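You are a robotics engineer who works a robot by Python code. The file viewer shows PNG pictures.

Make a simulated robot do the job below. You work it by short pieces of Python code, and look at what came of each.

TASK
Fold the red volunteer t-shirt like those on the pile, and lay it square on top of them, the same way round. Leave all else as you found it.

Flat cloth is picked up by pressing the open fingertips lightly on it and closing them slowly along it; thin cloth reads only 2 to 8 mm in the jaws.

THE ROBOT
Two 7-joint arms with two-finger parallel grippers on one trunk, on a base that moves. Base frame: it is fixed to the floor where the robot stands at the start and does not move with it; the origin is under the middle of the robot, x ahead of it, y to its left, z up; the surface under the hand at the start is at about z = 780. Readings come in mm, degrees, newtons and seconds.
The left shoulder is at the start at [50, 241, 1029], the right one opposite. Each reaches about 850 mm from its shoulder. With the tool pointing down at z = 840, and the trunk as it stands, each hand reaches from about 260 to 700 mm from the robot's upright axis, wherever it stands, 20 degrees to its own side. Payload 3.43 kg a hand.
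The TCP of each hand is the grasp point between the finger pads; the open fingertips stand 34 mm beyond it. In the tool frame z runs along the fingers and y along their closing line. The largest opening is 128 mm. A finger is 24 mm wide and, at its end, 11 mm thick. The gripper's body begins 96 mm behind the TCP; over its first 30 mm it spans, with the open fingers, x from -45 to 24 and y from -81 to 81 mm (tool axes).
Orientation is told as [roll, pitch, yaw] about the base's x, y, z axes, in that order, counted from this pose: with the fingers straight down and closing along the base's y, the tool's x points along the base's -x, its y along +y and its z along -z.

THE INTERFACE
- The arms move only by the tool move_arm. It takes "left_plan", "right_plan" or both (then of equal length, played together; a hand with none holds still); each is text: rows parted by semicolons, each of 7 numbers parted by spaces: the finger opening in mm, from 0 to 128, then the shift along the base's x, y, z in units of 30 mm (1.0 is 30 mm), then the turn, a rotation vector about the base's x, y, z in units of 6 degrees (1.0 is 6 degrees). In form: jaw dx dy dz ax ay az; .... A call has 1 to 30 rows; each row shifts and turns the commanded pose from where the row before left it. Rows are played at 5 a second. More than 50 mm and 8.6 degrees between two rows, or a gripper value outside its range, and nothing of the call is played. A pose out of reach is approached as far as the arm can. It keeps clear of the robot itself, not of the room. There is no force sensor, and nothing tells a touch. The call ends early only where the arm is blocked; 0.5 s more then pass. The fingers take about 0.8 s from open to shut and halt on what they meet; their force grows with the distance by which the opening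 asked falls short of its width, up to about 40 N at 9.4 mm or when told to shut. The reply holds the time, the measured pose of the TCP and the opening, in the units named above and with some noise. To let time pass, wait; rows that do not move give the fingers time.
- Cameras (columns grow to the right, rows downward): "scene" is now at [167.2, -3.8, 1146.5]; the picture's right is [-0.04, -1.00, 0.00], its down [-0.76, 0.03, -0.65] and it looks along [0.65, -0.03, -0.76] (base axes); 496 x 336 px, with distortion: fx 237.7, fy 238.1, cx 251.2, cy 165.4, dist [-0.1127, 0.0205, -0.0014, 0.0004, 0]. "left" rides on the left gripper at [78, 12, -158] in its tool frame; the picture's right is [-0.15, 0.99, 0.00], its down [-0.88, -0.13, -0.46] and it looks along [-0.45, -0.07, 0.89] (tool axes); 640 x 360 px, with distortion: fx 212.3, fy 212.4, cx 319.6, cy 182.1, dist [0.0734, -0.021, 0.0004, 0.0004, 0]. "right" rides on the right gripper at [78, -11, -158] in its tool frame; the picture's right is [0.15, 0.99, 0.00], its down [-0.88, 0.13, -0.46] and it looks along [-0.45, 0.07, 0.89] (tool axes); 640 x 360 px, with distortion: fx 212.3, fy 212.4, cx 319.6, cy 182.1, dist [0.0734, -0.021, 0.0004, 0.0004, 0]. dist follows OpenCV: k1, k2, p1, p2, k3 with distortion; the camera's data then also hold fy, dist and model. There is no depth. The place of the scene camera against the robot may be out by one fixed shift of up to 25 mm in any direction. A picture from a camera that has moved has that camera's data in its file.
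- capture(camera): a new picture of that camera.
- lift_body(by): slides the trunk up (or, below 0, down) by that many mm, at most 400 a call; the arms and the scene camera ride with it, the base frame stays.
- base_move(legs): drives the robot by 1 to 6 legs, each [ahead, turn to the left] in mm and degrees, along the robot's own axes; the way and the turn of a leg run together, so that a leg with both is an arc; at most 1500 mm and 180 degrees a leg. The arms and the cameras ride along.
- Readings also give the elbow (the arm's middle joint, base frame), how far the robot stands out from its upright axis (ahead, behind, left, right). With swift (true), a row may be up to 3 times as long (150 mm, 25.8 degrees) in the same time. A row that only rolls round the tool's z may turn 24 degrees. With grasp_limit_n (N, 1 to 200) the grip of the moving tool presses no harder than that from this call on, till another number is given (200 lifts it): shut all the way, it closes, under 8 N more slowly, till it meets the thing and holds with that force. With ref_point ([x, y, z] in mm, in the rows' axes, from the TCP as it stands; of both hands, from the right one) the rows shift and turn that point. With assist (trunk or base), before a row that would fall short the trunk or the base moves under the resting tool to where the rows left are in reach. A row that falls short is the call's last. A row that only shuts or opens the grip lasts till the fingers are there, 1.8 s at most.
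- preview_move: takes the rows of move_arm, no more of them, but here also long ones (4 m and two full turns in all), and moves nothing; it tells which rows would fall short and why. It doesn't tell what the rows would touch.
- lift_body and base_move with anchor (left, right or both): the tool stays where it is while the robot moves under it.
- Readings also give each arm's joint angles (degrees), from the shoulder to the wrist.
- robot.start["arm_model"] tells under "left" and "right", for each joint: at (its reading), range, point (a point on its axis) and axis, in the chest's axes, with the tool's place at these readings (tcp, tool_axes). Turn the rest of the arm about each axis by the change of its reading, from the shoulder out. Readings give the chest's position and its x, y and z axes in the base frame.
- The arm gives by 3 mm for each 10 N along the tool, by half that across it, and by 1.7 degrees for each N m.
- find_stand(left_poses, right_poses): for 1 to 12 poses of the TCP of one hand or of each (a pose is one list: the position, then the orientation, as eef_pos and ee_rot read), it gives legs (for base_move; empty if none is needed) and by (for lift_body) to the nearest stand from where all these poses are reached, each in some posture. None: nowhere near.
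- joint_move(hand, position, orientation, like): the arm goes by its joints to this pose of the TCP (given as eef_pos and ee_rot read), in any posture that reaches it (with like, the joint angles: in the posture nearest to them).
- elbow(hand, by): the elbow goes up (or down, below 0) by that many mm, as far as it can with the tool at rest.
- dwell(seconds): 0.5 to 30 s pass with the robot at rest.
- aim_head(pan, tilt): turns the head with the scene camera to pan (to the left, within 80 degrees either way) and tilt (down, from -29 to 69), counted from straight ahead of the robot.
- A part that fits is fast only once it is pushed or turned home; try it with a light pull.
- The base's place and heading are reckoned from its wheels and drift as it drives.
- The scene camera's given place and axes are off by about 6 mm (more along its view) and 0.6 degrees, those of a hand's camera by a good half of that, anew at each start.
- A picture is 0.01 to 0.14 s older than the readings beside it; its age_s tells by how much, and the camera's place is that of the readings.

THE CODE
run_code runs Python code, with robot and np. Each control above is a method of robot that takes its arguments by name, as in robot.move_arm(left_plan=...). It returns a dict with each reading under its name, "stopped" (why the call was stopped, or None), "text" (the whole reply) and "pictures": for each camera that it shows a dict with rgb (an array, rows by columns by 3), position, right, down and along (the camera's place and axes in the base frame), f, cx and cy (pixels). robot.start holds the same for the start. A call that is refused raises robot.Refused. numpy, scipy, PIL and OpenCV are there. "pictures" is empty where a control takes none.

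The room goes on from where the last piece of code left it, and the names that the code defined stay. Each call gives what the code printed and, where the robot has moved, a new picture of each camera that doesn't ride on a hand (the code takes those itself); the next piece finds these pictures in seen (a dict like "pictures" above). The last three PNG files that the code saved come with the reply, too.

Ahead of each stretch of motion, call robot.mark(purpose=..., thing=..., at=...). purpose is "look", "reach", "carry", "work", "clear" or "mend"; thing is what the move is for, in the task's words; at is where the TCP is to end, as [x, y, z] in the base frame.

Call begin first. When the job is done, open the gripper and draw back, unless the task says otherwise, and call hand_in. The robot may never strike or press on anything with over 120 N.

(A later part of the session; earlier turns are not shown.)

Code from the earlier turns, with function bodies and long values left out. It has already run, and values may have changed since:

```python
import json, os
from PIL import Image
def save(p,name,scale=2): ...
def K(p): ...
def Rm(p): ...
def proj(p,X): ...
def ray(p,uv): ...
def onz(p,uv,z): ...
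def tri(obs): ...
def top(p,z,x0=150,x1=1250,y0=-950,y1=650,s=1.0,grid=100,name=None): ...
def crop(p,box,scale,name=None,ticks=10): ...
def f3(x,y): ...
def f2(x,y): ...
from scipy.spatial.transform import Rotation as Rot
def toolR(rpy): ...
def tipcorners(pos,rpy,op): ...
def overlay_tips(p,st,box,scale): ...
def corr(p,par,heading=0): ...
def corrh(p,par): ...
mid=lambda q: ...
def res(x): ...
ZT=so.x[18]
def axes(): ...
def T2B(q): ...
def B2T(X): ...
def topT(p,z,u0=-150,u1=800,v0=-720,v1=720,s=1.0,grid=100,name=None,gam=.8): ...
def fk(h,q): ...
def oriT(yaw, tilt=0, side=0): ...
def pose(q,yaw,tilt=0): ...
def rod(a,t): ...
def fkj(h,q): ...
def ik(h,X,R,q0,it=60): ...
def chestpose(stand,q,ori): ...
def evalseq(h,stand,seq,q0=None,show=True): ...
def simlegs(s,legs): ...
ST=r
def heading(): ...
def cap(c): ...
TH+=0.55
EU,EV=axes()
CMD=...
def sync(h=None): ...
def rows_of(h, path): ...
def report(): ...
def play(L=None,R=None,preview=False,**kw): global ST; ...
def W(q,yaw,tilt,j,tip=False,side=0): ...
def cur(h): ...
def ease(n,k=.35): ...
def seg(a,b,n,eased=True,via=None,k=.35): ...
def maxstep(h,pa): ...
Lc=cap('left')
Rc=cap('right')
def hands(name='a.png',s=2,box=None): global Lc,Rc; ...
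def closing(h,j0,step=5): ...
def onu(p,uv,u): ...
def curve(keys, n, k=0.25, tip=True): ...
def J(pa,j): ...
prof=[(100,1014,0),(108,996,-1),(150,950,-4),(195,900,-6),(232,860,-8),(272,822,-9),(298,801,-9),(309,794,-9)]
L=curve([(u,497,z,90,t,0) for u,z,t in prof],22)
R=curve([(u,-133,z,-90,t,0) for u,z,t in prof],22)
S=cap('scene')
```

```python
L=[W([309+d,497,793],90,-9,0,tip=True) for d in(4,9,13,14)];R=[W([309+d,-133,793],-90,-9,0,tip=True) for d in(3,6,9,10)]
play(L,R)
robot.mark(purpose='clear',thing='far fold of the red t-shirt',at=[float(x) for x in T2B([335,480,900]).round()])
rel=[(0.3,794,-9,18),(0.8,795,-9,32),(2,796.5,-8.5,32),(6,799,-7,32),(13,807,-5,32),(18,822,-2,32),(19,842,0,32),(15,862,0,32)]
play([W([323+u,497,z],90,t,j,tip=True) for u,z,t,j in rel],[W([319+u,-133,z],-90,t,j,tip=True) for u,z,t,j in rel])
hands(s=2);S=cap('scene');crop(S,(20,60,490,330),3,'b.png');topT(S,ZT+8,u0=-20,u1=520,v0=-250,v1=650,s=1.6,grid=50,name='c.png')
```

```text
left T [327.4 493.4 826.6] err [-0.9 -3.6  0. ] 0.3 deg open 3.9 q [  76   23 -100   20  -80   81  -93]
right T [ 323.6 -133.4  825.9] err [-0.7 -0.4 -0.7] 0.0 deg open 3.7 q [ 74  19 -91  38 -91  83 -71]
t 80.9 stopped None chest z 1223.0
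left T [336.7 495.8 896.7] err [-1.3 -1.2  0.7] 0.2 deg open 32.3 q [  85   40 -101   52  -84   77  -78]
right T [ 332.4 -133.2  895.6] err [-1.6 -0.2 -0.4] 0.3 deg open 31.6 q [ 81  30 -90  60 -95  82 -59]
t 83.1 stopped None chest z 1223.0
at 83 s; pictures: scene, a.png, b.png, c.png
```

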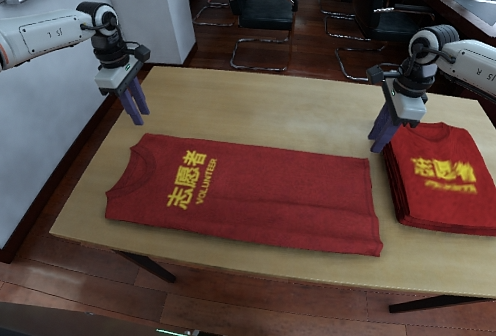

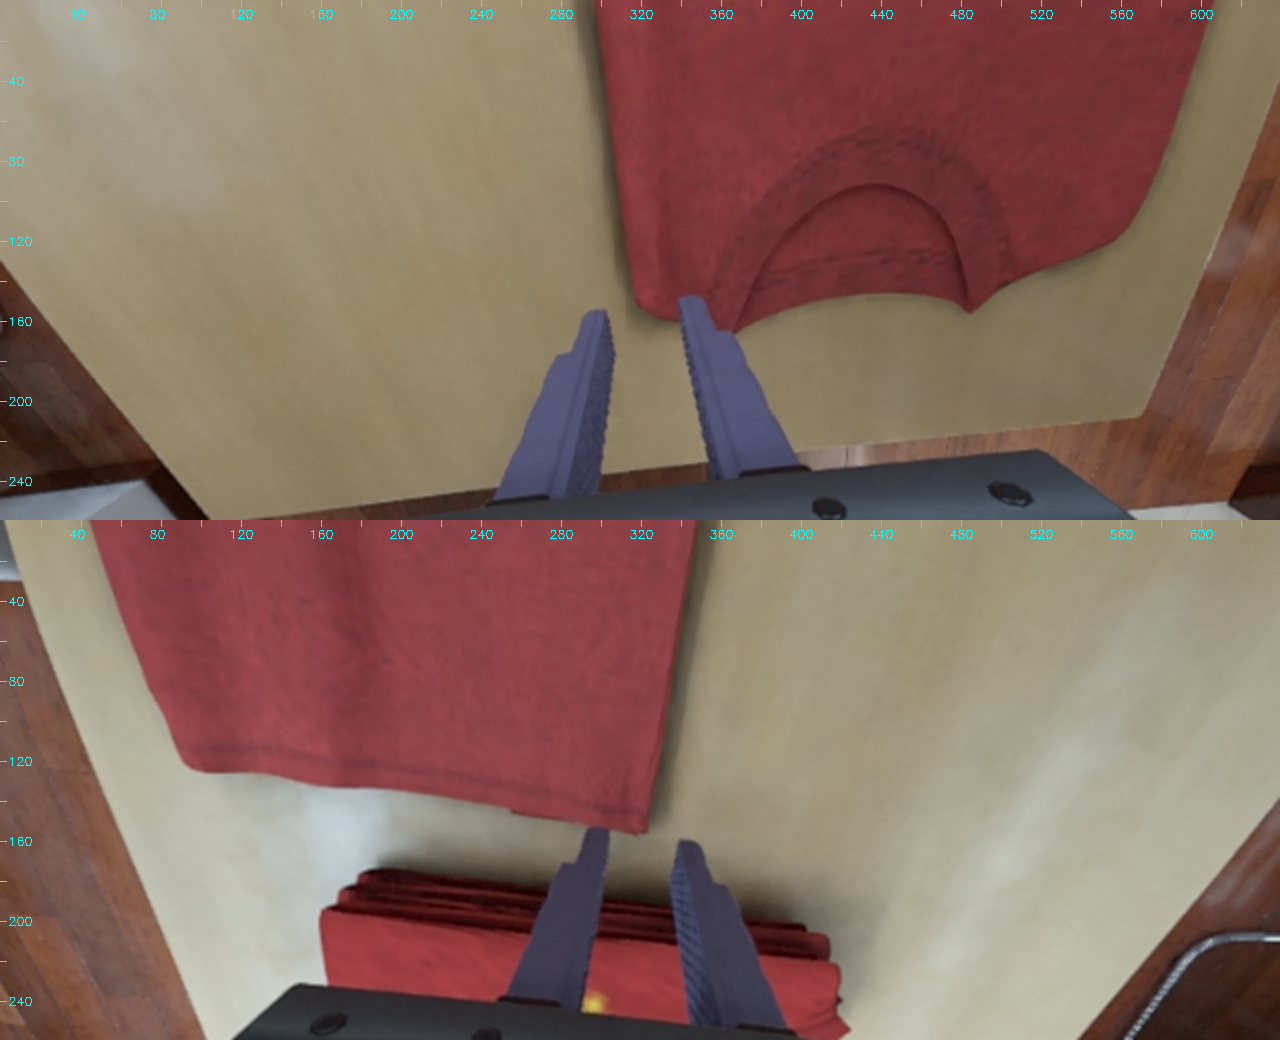

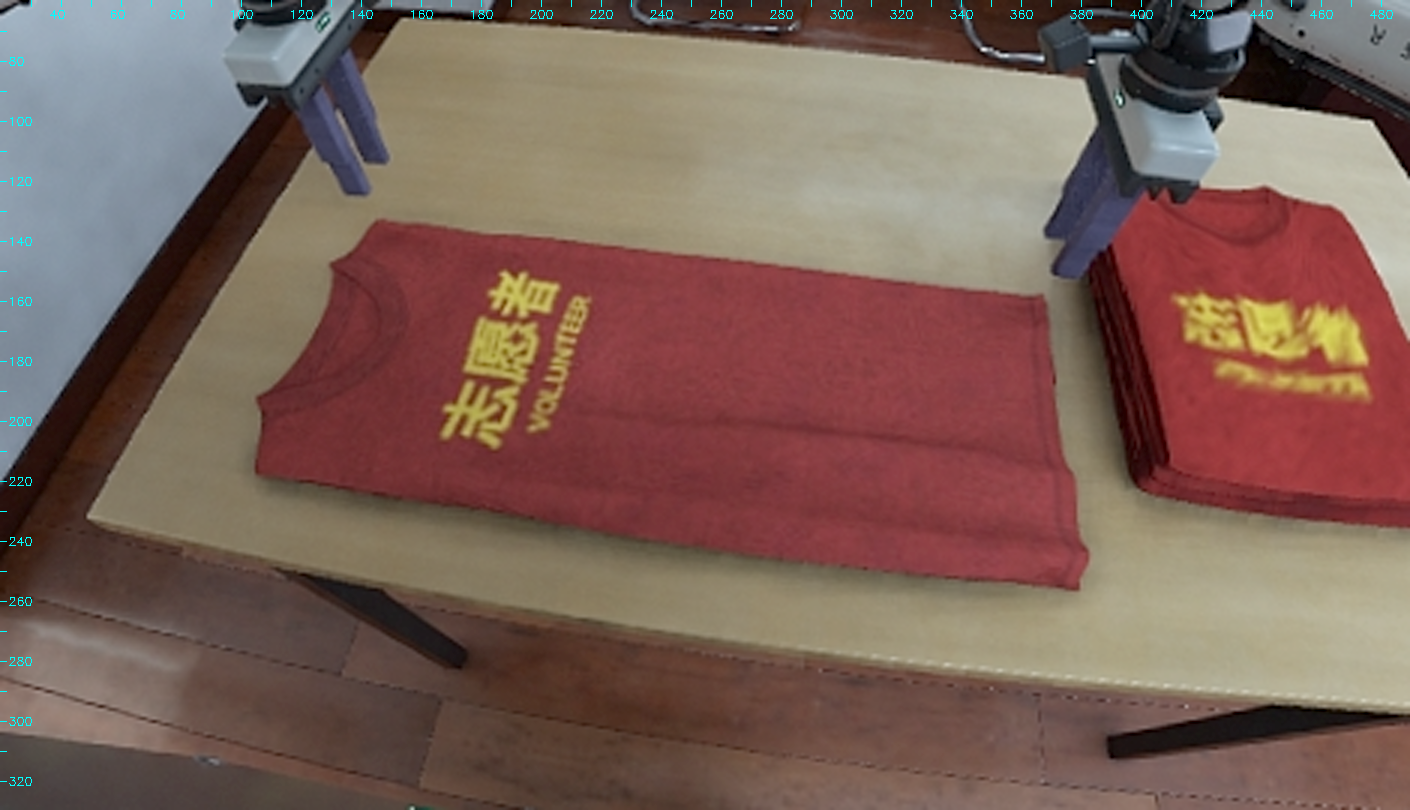

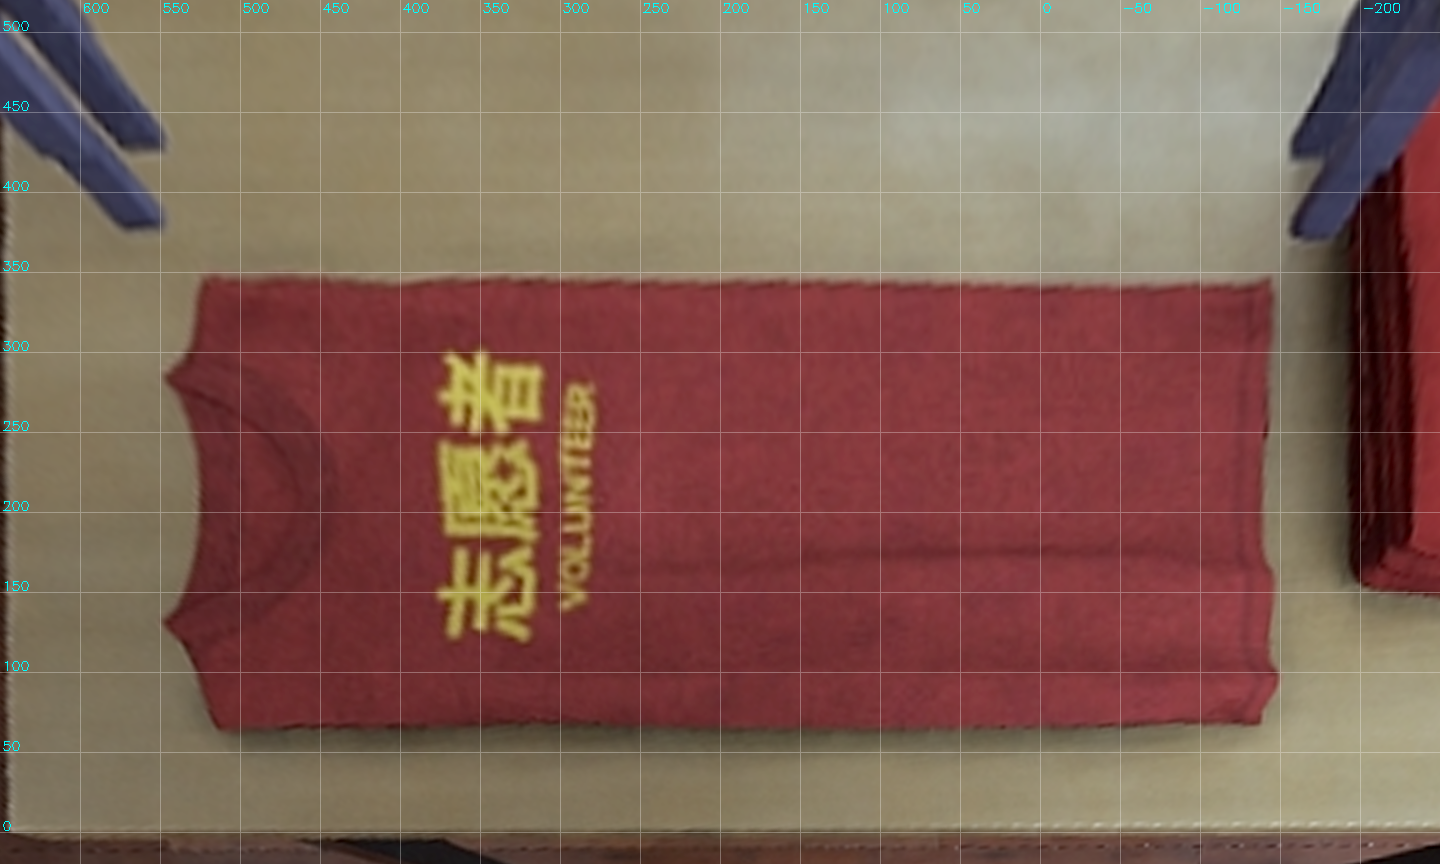

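```python
print(B2T(ST['robot x, y, heading'])[:2],heading()-TH)
qL=ST['left_joint angles'];qR=ST['right_joint angles']
for hd in(0,12,22):
    stand=(-251,116,hd,1223);print(stand)
    evalseq('left',stand,[(200,350,900,135,0),(88,200,816,180,0),(88,290,1000,180,0),(100,280,1170,180,0)],qL)
    evalseq('right',stand,[(320,50,900,-135,0),(321,200,816,-180,0),(321,290,1000,-180,10),(333,280,1170,-180,15)],qR)
```

```text
[-250.74607206  118.76183338] -0.3500000000000014
(-251, 116, 0, 1223)
left (200, 350, 900, 135, 0) err 0 margin 40 j6 [  89   49 -105  103  -94   75   10] elbow [270. 461.  -9.]
left (88, 200, 816, 180, 0) err 0 margin 31 j4 [  75   28 -107  113 -113   74   90] elbow [321. 370. -80.]
left (88, 290, 1000, 180, 0) err 0 margin 15 j4 [101  49 -99 129 -85  85  79] elbow [263. 464.  38.]
left (100, 280, 1170, 180, 0) err 0 margin 22 j6 [ 132   43 -102  115  -56   93   70] elbow [231. 439. 157.]
right (320, 50, 900, -135, 0) err 0 margin 32 j2 [ 82   9 -93  56 -95  82   3] elbow [ 356. -272.  -45.]
right (321, 200, 816, -180, 0) err 85 margin 0 j2 [ 71 -23 -93   2 -97  73  33] elbow [ 313. -102.  -90.]
right (321, 290, 1000, -180, 10) err 201 margin 0 j2 [ 91 -23 -91   2 -95  84  42] elbow [ 328. -102.    5.]
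right (333, 280, 1170, -180, 15) err 90 margin 0 j2 [110 -23 -87  17 -89  93  48] elbow [ 311. -102.   96.]
(-251, 116, 12, 1223)
left (200, 350, 900, 135, 0) err 0 margin 39 j6 [  88   30 -104   90  -91   76    3] elbow [329. 378. -12.]
left (88, 200, 816, 180, 0) err 0 margin 37 j2 [  76   14 -107  102 -108   73   81] elbow [345. 298. -79.]
left (88, 290, 1000, 180, 0) err 0 margin 26 j4 [100  33 -99 118 -84  83  72] elbow [316. 394.  46.]
left (100, 280, 1170, 180, 0) err 0 margin 24 j6 [ 127   28 -100  104  -56   91   62] elbow [276. 370. 169.]
right (320, 50, 900, -135, 0) err 0 margin 33 j6 [ 82  31 -93  76 -95  82  13] elbow [ 324. -382.  -41.]
right (321, 200, 816, -180, 0) err 0 margin 21 j2 [ 73  -2 -93  37 -99  75  53] elbow [ 346. -211.  -91.]
right (321, 290, 1000, -180, 10) err 0 margin 11 j2 [ 92 -12 -92  39 -96  85  63] elbow [ 350. -159.    9.]
right (333, 280, 1170, -180, 15) err 0 margin 8 j2 [110 -15 -94  28 -85  95  55] elbow [ 325. -139.  101.]
(-251, 116, 22, 1223)
left (200, 350, 900, 135, 0) err 0 margin 37 j2 [  87   14 -102   77  -89   77   -4] elbow [355. 299. -18.]
left (88, 200, 816, 180, 0) err 0 margin 26 j2 [  75    3 -107   93 -106   74   72] elbow [349. 239. -84.]
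left (88, 290, 1000, 180, 0) err 0 margin 32 j6 [ 99  21 -97 108 -83  83  65] elbow [344. 331.  45.]
left (100, 280, 1170, 180, 0) err 0 margin 25 j6 [125  16 -98  95 -56  90  54] elbow [300. 308. 172.]
right (320, 50, 900, -135, 0) err 0 margin 34 j6 [ 81  48 -92  89 -96  81  19] elbow [ 270. -457.  -37.]
right (321, 200, 816, -180, 0) err 0 margin 40 j6 [  73   18  -93   59 -100   75   65] elbow [ 338. -319.  -88.]
right (321, 290, 1000, -180, 10) err 0 margin 29 j6 [ 93   8 -94  61 -95  86  75] elbow [ 359. -264.   17.]
right (333, 280, 1170, -180, 15) err 0 margin 23 j6 [ 115    5 -101   54  -79   92   69] elbow [ 334. -251.  126.]
at 83 s; pictures: none, as the robot has not moved
```

```python
def tipw(u,v,z,yaw,t): return (round(u-34*np.sin(np.radians(t))),v,round(z+34*np.cos(np.radians(t))),yaw,t)
for (u,v,h1,h2) in[(-240,-90,48,-15),(-250,-130,52,-12)]:
    print('==',u,v)
    evalseq('left',(u,v,h1,1223),[(88,200,816,180,0),(88,230,1000,180,0),(100,200,1200,180,0)],[75,3,-107,93,-106,74,72])
    evalseq('right',(u,v,h1,1223),[(321,200,816,-180,0),(321,230,1000,-180,0),(333,200,1200,-180,10)],[73,18,-93,59,-100,75,65])
    evalseq('left',(u,v,h2,1223),[tipw(500,-215,1175,90,45),tipw(330,-215,1010,90,35),tipw(160,-215,855,90,35)],[110,10,-98,80,-70,80,-30])
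    evalseq('right',(u,v,h2,1223),[tipw(500,-447,1175,-270,45),tipw(330,-447,1010,-270,35),tipw(160,-447,855,-270,35)],[110,10,-98,60,-70,80,120])
print('== front of pile')
st_=(-260,-320,0,1223)
evalseq('left',st_,[tipw(500,-215,1175,90,40),tipw(330,-215,1010,90,35),tipw(160,-215,855,90,40)],[110,10,-98,80,-70,80,-30])
evalseq('right',st_,[tipw(500,-447,1175,-270,40),tipw(330,-447,1010,-270,35),tipw(160,-447,855,-270,40)],[110,10,-98,60,-70,80,120])
```

```text
== -240 -90
left (88, 200, 816, 180, 0) err 0 margin 24 j2 [  75    1 -103   74 -101   74   28] elbow [349. 225. -83.]
left (88, 230, 1000, 180, 0) err 0 margin 29 j2 [ 97   6 -97  81 -82  85  27] elbow [358. 253.  35.]
left (100, 200, 1200, 180, 0) err 0 margin 20 j2 [ 126   -3 -102   64  -52   95   17] elbow [303. 205. 177.]
right (321, 200, 816, -180, 0) err 0 margin 41 j6 [ 73  23 -91  51 -98  74  77] elbow [ 330. -345.  -86.]
right (321, 230, 1000, -180, 0) err 0 margin 26 j6 [ 93  22 -94  53 -86  89  79] elbow [ 345. -338.   15.]
right (333, 200, 1200, -180, 10) err 0 margin 18 j6 [ 122   20 -114   53  -69   97   76] elbow [ 306. -330.  152.]
left (476, -215, 1199, 90, 45) err 0 margin 23 j2 [ 112    0 -107   47 -102   72  -25] elbow [338. 219. 113.]
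left (310, -215, 1038, 90, 35) err 0 margin 31 j2 [ 107    8 -109   90 -108   78   11] elbow [348. 265.  85.]
left (140, -215, 883, 90, 35) err 0 margin 19 j2 [  87   -4 -115  106 -128   90   43] elbow [357. 203. -25.]
right (476, -447, 1199, -270, 45) err 0 margin 35 j4 [106  14 -97  37 -84  56  99] elbow [ 344. -298.   83.]
right (310, -447, 1038, -270, 35) err 0 margin 40 j3 [ 104   45 -107   95 -104   53  132] elbow [ 279. -445.   49.]
right (140, -447, 883, -270, 35) err 0 margin 19 j4 [  68   68  -97  125 -145   52  151] elbow [ 174. -521.  -52.]
== -250 -130
left (88, 200, 816, 180, 0) err 0 margin 19 j2 [  74   -4 -101   61 -100   74   17] elbow [345. 198. -87.]
left (88, 230, 1000, 180, 0) err 0 margin 24 j2 [ 95   1 -96  69 -83  87  16] elbow [359. 225.  28.]
left (100, 200, 1200, 180, 0) err 0 margin 13 j2 [ 123  -10 -103   50  -53   98    6] elbow [306. 170. 161.]
right (321, 200, 816, -180, 0) err 0 margin 38 j4 [ 73  20 -90  40 -96  74  73] elbow [ 335. -329.  -87.]
right (321, 230, 1000, -180, 0) err 0 margin 25 j6 [ 92  19 -93  41 -87  90  74] elbow [ 350. -322.   11.]
right (333, 200, 1200, -180, 10) err 0 margin 17 j6 [ 119   18 -114   43  -71   98   72] elbow [ 316. -317.  141.]
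left (476, -215, 1199, 90, 45) err 0 margin 24 j2 [ 112    1 -106   48 -102   70  -28] elbow [339. 230. 113.]
left (310, -215, 1038, 90, 35) err 0 margin 34 j2 [ 107   11 -109   93 -109   76    8] elbow [346. 282.  86.]
left (140, -215, 883, 90, 35) err 0 margin 23 j2 [  89    0 -117  111 -130   88   43] elbow [360. 225. -17.]
right (476, -447, 1199, -270, 45) err 0 margin 39 j2 [ 108   16 -100   43  -87   56  107] elbow [ 340. -308.   89.]
right (310, -447, 1038, -270, 35) err 0 margin 32 j7 [ 104   44 -108   98 -107   56  140] elbow [ 281. -442.   52.]
right (140, -447, 883, -270, 35) err 0 margin 15 j5 [  55   65  -84  128 -149   60  154] elbow [ 173. -514.  -82.]
== front of pile
left (478, -215, 1201, 90, 40) err 0 margin 32 j2 [ 111    9 -102   47  -94   67  -49] elbow [340. 269. 109.]
left (310, -215, 1038, 90, 35) err 0 margin 37 j3 [ 108   29 -110  104 -113   67   -8] elbow [320. 374.  78.]
left (138, -215, 881, 90, 40) err 0 margin 11 j5 [  91   23 -129  131 -153   83   37] elbow [342. 346.  -9.]
right (478, -447, 1201, -270, 40) err 0 margin 35 j2 [ 113   12 -105   49  -92   65  130] elbow [ 336. -287.  114.]
right (310, -447, 1038, -270, 35) err 0 margin 14 j7 [  80   34  -76  105 -129   87  158] elbow [ 315. -398.  -44.]
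right (138, -447, 881, -270, 40) err 43 margin 0 j5 [  44   40  -83  134 -164   94  172] elbow [ 223. -427. -178.]
at 83 s; pictures: none, as the robot has not moved
```

```python
fs=sorted(os.listdir('pics'));print(len(fs),fs)
im=Image.open('pics/'+fs[-1]);print(im.info)
```

```text
126 ['000_left.json', '000_left.png', '000_right.json', '000_right.png', '000_scene.json', '000_scene.png', '001_scene.json', '001_scene.png', '002_scene.json', '002_scene.png', '003_left.json', '003_left.png', '004_right.json', '004_right.png', '006_scene.json', '006_scene.png', '007_scene.json', '007_scene.png', '009_scene.json', '009_scene.png', '013_scene.json', '013_scene.png', '014_scene.json', '014_scene.png', '016_scene.json', '016_scene.png', '018_left.json', '018_left.png', '019_right.json', '019_right.png', '020_scene.json', '020_scene.png', '021_scene.json', '021_scene.png', '023_left.json', '023_left.png', '024_right.json', '024_right.png', '025_left.json', '025_left.png', '026_left.json', '026_left.png', '027_left.json', '027_left.png', '028_scene.json', '028_scene.png', '030_left.json', '030_left.png', '031_right.json', '031_right.png', '032_scene.json', '032_scene.png', '033_scene.json', '033_scene.png', '035_left.json', '035_left.png', '036_right.json', '036_right.png', '037_scene.json', '037_scene.png', '038_scene.json', '038_scene.png', '040_left.json', '040_left.png', '041_right.json', '041_right.png', '042_scene.json', '042_scene.png', '043_scene.json', '043_scene.png', '046_left.json', '046_left.png', '047_right.json', '047_right.png', '048_scene.json', '048_scene.png', '049_scene.json', '049_scene.png', '051_scene.json', '051_scene.png', '052_left.json', '052_left.png', '053_right.json', '053_right.png', '054_scene.json', '054_scene.png', '057_left.json', '057_left.png',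 '058_right.json', '058_right.png', '059_scene.json', '059_scene.png', '060_scene.json', '060_scene.png', '062_left.json', '062_left.png', '063_right.json', '063_right.png', '064_scene.json', '064_scene.png', '065_scene.json', '065_scene.png', '068_left.json', '068_left.png', '069_right.json', '069_right.png', '070_scene.json', '070_scene.png', '071_scene.json', '071_scene.png', '074_left.json', '074_left.png', '075_right.json', '075_right.png', '076_scene.json', '076_scene.png', '077_scene.json', '077_scene.png', '080_left.json', '080_left.png', '081_right.json', '081_right.png', '082_scene.json', '082_scene.png', '083_scene.json', '083_scene.png']
{}
at 83 s; pictures: none, as the robot has not moved
```

```python
def loadp(n):
    d=json.load(open('pics/%s.json'%n));d={k:(np.array(v) if isinstance(v,list) else v) for k,v in d.items()};d['rgb']=np.array(Image.open('pics/%s.png'%n).convert('RGB'));return d
pa,pb,pc=[loadp(n) for n in('069_right','053_right','041_right')]
print(pa.keys())
Image.fromarray(np.vstack([crop(p,(0,0,300,90),5) for p in(pa,pb,pc)])).save('a.png')
```

```text
dict_keys(['position', 'right', 'down', 'along', 'f', 'cx', 'cy', 'fy', 'dist', 'model', 'age_s', 'rgb'])
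at 83 s; pictures: a.png
```

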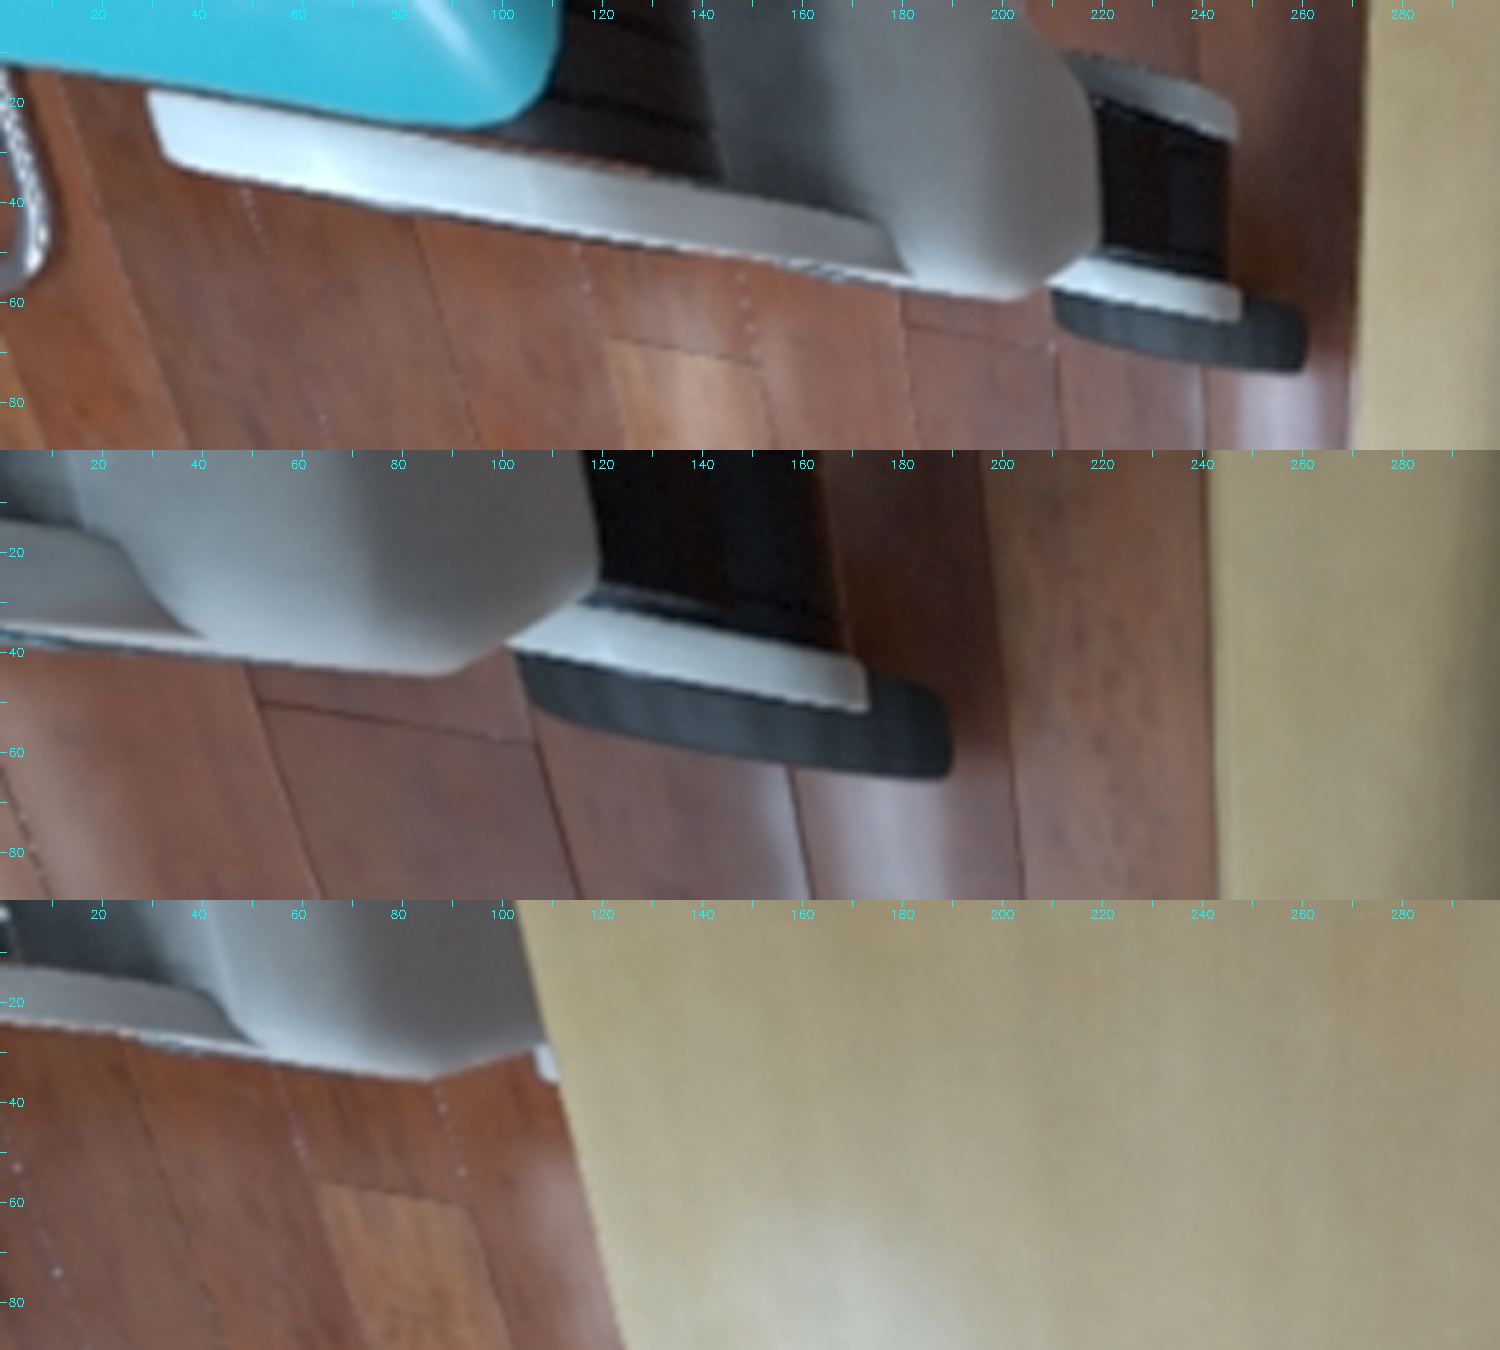

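```python
c0=np.array([-251,118,0])
for n,o in dict(notch=[(pa,(182,54)),(pb,(41,37)),(pc,(53,29))],front=[(pa,(203,59)),(pb,(90,44.5)),(pc,(86,35.5))],wheel=[(pa,(259,74)),(pb,(188,65))]).items():
    X,e=tri(o);print(n,(B2T(X)-c0).round(),np.round(e,1))
def onv(p,uv,v):
    d=ray(p,uv)[0];t=(v-B2T(p['position'])[1])/(d@EV);return B2T(p['position']+d*t)
for z in(1000,900,800,700):
    print(z,[(B2T(onz(pa,uv,z))[0]-c0).round()[:2] for uv in[(33,33),(95,25),(111,10),(203,59)]])
```

```text
notch [  48. -191.  664.] [2.4 1.3 1.1]
front [  64. -194.  609.] [2.  0.7 1.4]
wheel [  58. -227.   51.] [0.9 0.9]
1000 [array([ 120., -183.]), array([ 169., -171.]), array([ 183., -159.]), array([ 246., -180.])]
900 [array([  13., -188.]), array([  85., -169.]), array([ 107., -152.]), array([ 199., -183.])]
800 [array([ -94., -193.]), array([   2., -168.]), array([  30., -145.]), array([ 153., -186.])]
700 [array([-201., -197.]), array([ -82., -167.]), array([ -47., -139.]), array([ 107., -189.])]
at 83 s; pictures: none, as the robot has not moved
```

```python
print('chair foot',B2T(onz(pa,[(8,48),(2,15)],15)).round())
Image.fromarray(np.vstack([crop(loadp(n),(0,0,640,260),2,ticks=20) for n in('069_right','068_left')])).save('a.png')
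s_now=np.array([*B2T(ST['robot x, y, heading'])[:2],heading()-TH])
legs=[[12,88.5],[-218,0],[0,-40]];s_new=simlegs(s_now,legs);print(s_now,s_new)
def carry(q,yaw,s_from,s_to):
    # pose that, held at stand s_from, becomes (q,yaw) at stand s_to
    dh=s_from[2]-s_to[2];d=Rot.from_euler('z',dh,degrees=True).apply([q[0]-s_to[0],q[1]-s_to[1],0])
    return [s_from[0]+d[0],s_from[1]+d[1],q[2]],yaw+dh
qL_,yL=carry([88,200,930],180,s_now,s_new);qR_,yR=carry([321,200,930],-180,s_now,s_new);print(qL_,yL,qR_,yR)
L=J(seg(cur('left'),W(qL_,yL,0,64),22,via=[260,300,960]),64);R=J(seg(cur('right'),W(qR_,yR,0,64),22),64)
print(maxstep('left',L),maxstep('right',R));play(L,R,preview=True)
```

```text
chair foot [[-1327.  -189.    15.]
 [-1304.   -56.    15.]]
[-250.74607206  118.76183338   -0.35      ] [-249.97143474  -91.60656777   48.15      ]
[np.float64(191.60098347501196), np.float64(58.860551860917106), 930] 131.5 [np.float64(345.9914547092788), np.float64(-115.64613108292042), 930] -228.5
(np.float64(29.2), np.float64(2.6)) (np.float64(2.5), np.float64(8.5))
every row is in reach
at 83 s; pictures: scene, a.png
```

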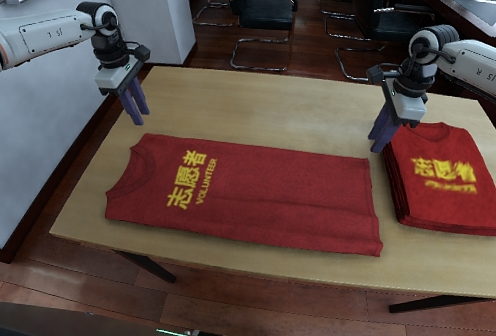

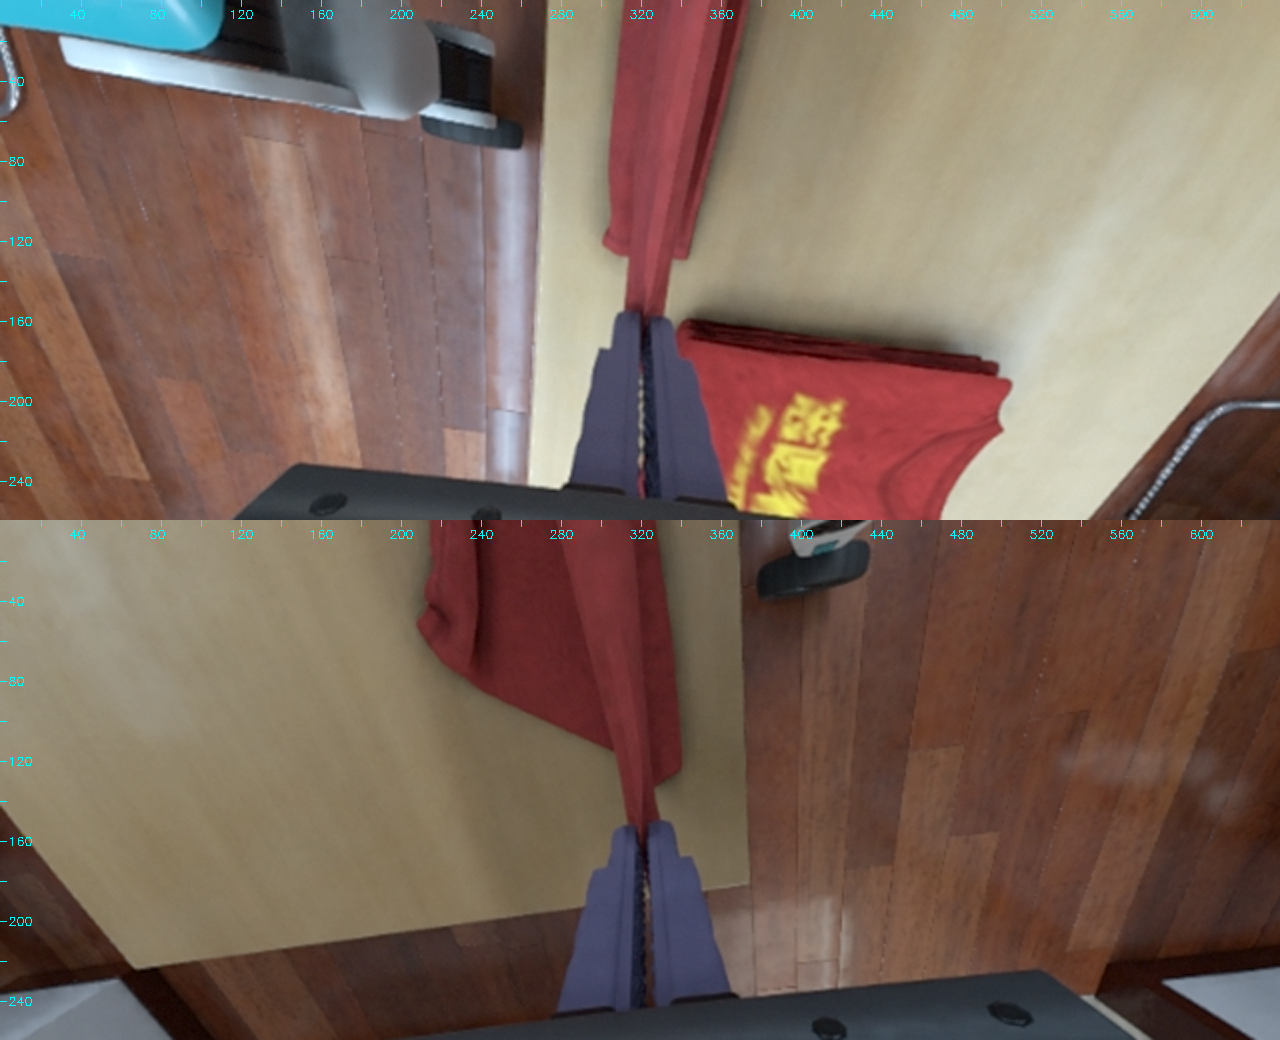

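```python
robot.mark(purpose='reach',thing='middle of the folded red t-shirt, at both edges',at=[float(x) for x in T2B([88,200,817]).round()])
ST=robot.base_move(legs=legs);print(ST['text']);sync()
print(B2T(ST['robot x, y, heading'])[:2],heading()-TH)
S=cap('scene');save(S,'a.png',3);topT(S,ZT,name='b.png')
```

```text
time: 90.5
left_eef_pos: [520.7, 433.8, 896.2]
left_ee_rot: [0.1, 0.2, 115.0]
left_opening: 32.3
left_joint angles: [85.3, 39.9, -100.8, 51.9, -84.1, 77.0, -77.8]
left_elbow: [237.2, 349.8, 1197.3]
right_eef_pos: [778.8, -137.0, 893.9]
right_ee_rot: [0.0, -0.2, -65.2]
right_opening: 31.6
right_joint angles: [80.6, 29.8, -90.5, 60.3, -94.7, 81.5, -59.6]
right_elbow: [593.9, -367.8, 1175.1]
trunk travel left (down, up): [-394.0, 7.0]
robot x, y, heading: [141.7, -161.4, 24.4]
stands out: [655.0, 280.0, 488.0, 438.0]
chest position: [141.7, -158.3, 1222.1]
chest axes: [[0.9108, 0.4129, -0.0001], [-0.4129, 0.9108, -0.0004], [-0.0001, 0.0004, 1.0]]
head pan, tilt: [7.9, 55.0]
[-256.7171425   -98.16727098] 48.55
at 91 s; pictures: scene, a.png, b.png
```

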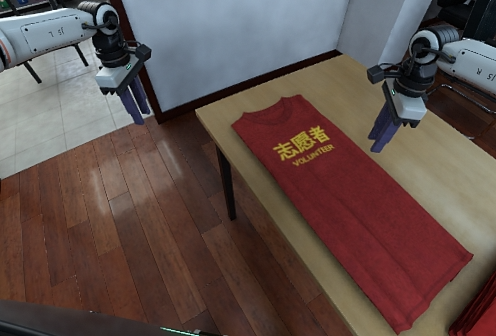

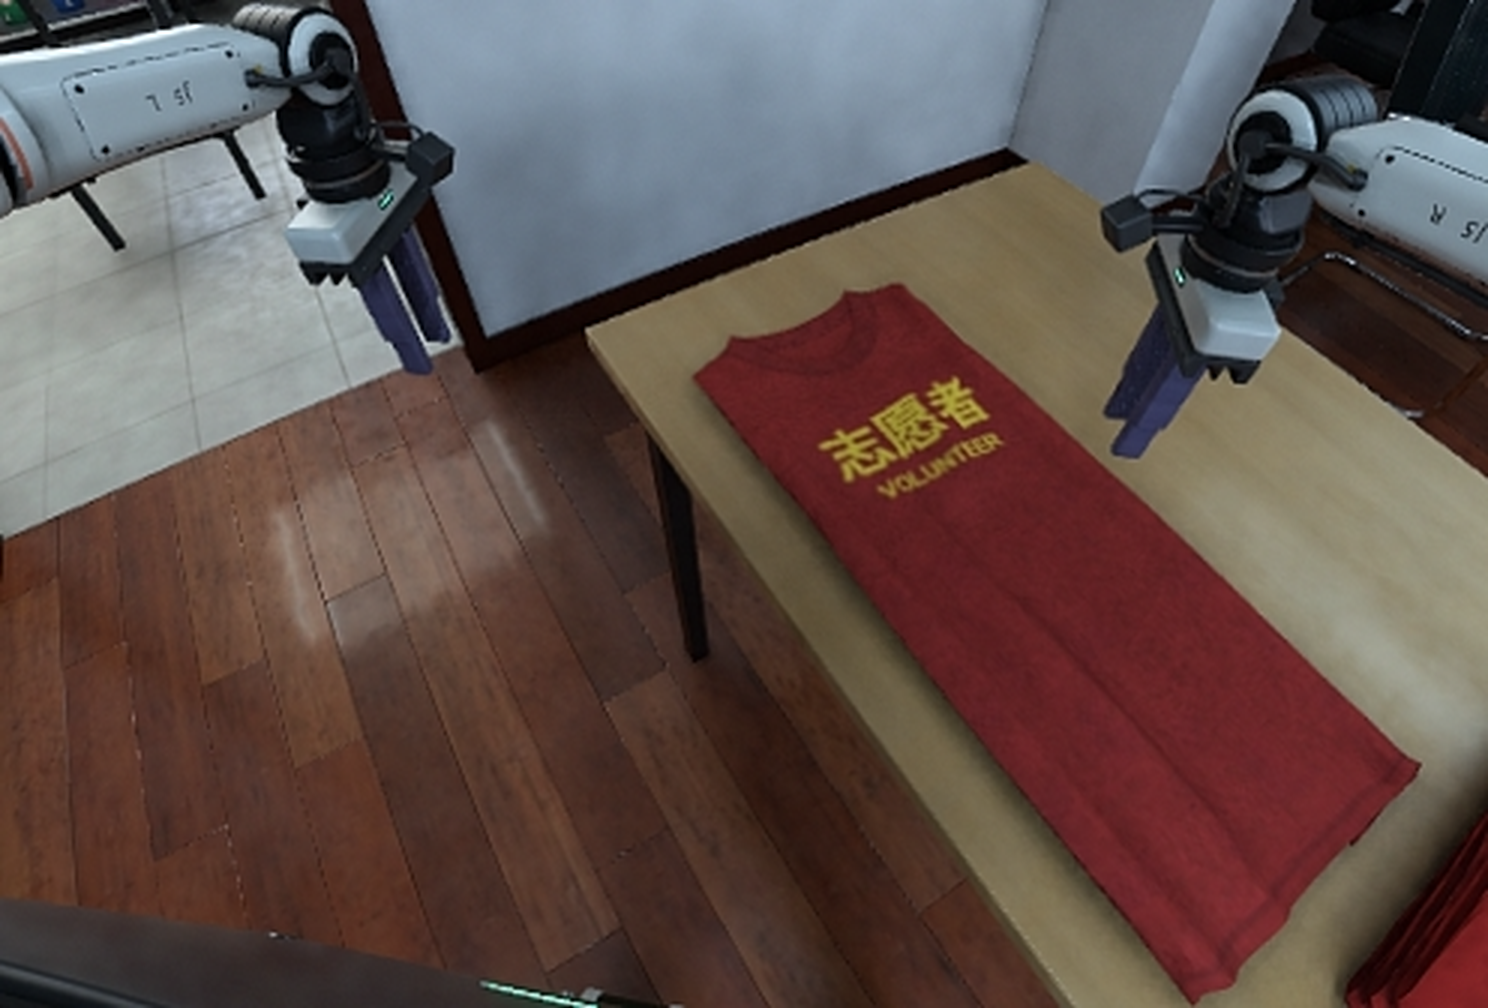

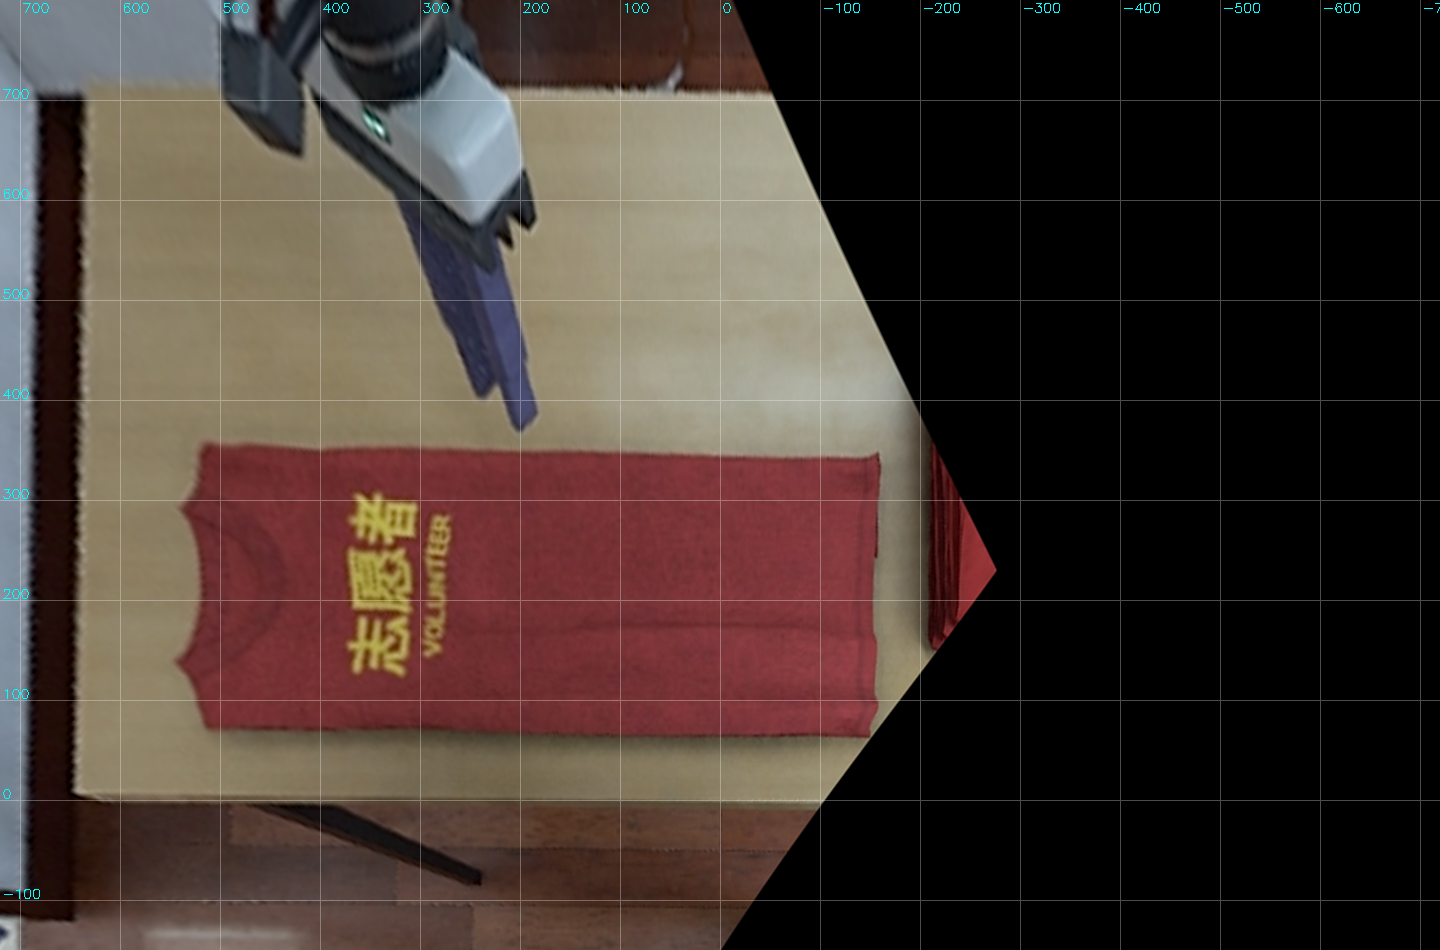

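```python
O=T2B([-1.5,-6,0]);TH-=0.8;EU,EV=axes()
print(B2T(ST['robot x, y, heading'])[:2],heading()-TH,B2T(CMD['left']['p']),B2T(CMD['right']['p']))
topT(S,ZT+10,u0=-20,u1=520,v0=-250,v1=650,s=1.6,grid=50,name='c.png')
L=J(seg(cur('left'),W([90,200,872],180,0,64),20,via=[20,350,950],k=.2),64);R=J(seg(cur('right'),W([320,200,872],-180,0,64),20,k=.2),64)
print(maxstep('left',L),maxstep('right',R));play(L,R,preview=True)
play(L,R)
hands(s=2)
Image.fromarray(np.vstack([topT(Lc,ZT+10,u0=-20,u1=260,v0=-200,v1=600,s=1.7,grid=50),topT(Rc,ZT+10,u0=20,u1=440,v0=-200,v1=600,s=1.7,grid=50)])).save('b.png')
```

```text
[-253.90540889  -95.72167466] 49.349999999999994 [-161.34666005  603.80453501  896.2       ] [313.44544373 195.1473337  893.9       ]
(np.float64(33.8), np.float64(2.4)) (np.float64(1.4), np.float64(8.2))
every row is in reach
left T [ 89.6 199.4 872.1] err [-0.4 -0.6  0.1] 0.1 deg open 64.0 q [  84   -3 -103   72  -92   76   27]
right T [320.5 199.1 872.1] err [ 0.5 -0.9  0.1] 0.2 deg open 63.7 q [ 77  28 -86  55 -98  81  77]
t 94.9 stopped None chest z 1220.8
at 95 s; pictures: scene, c.png, a.png, b.png
```

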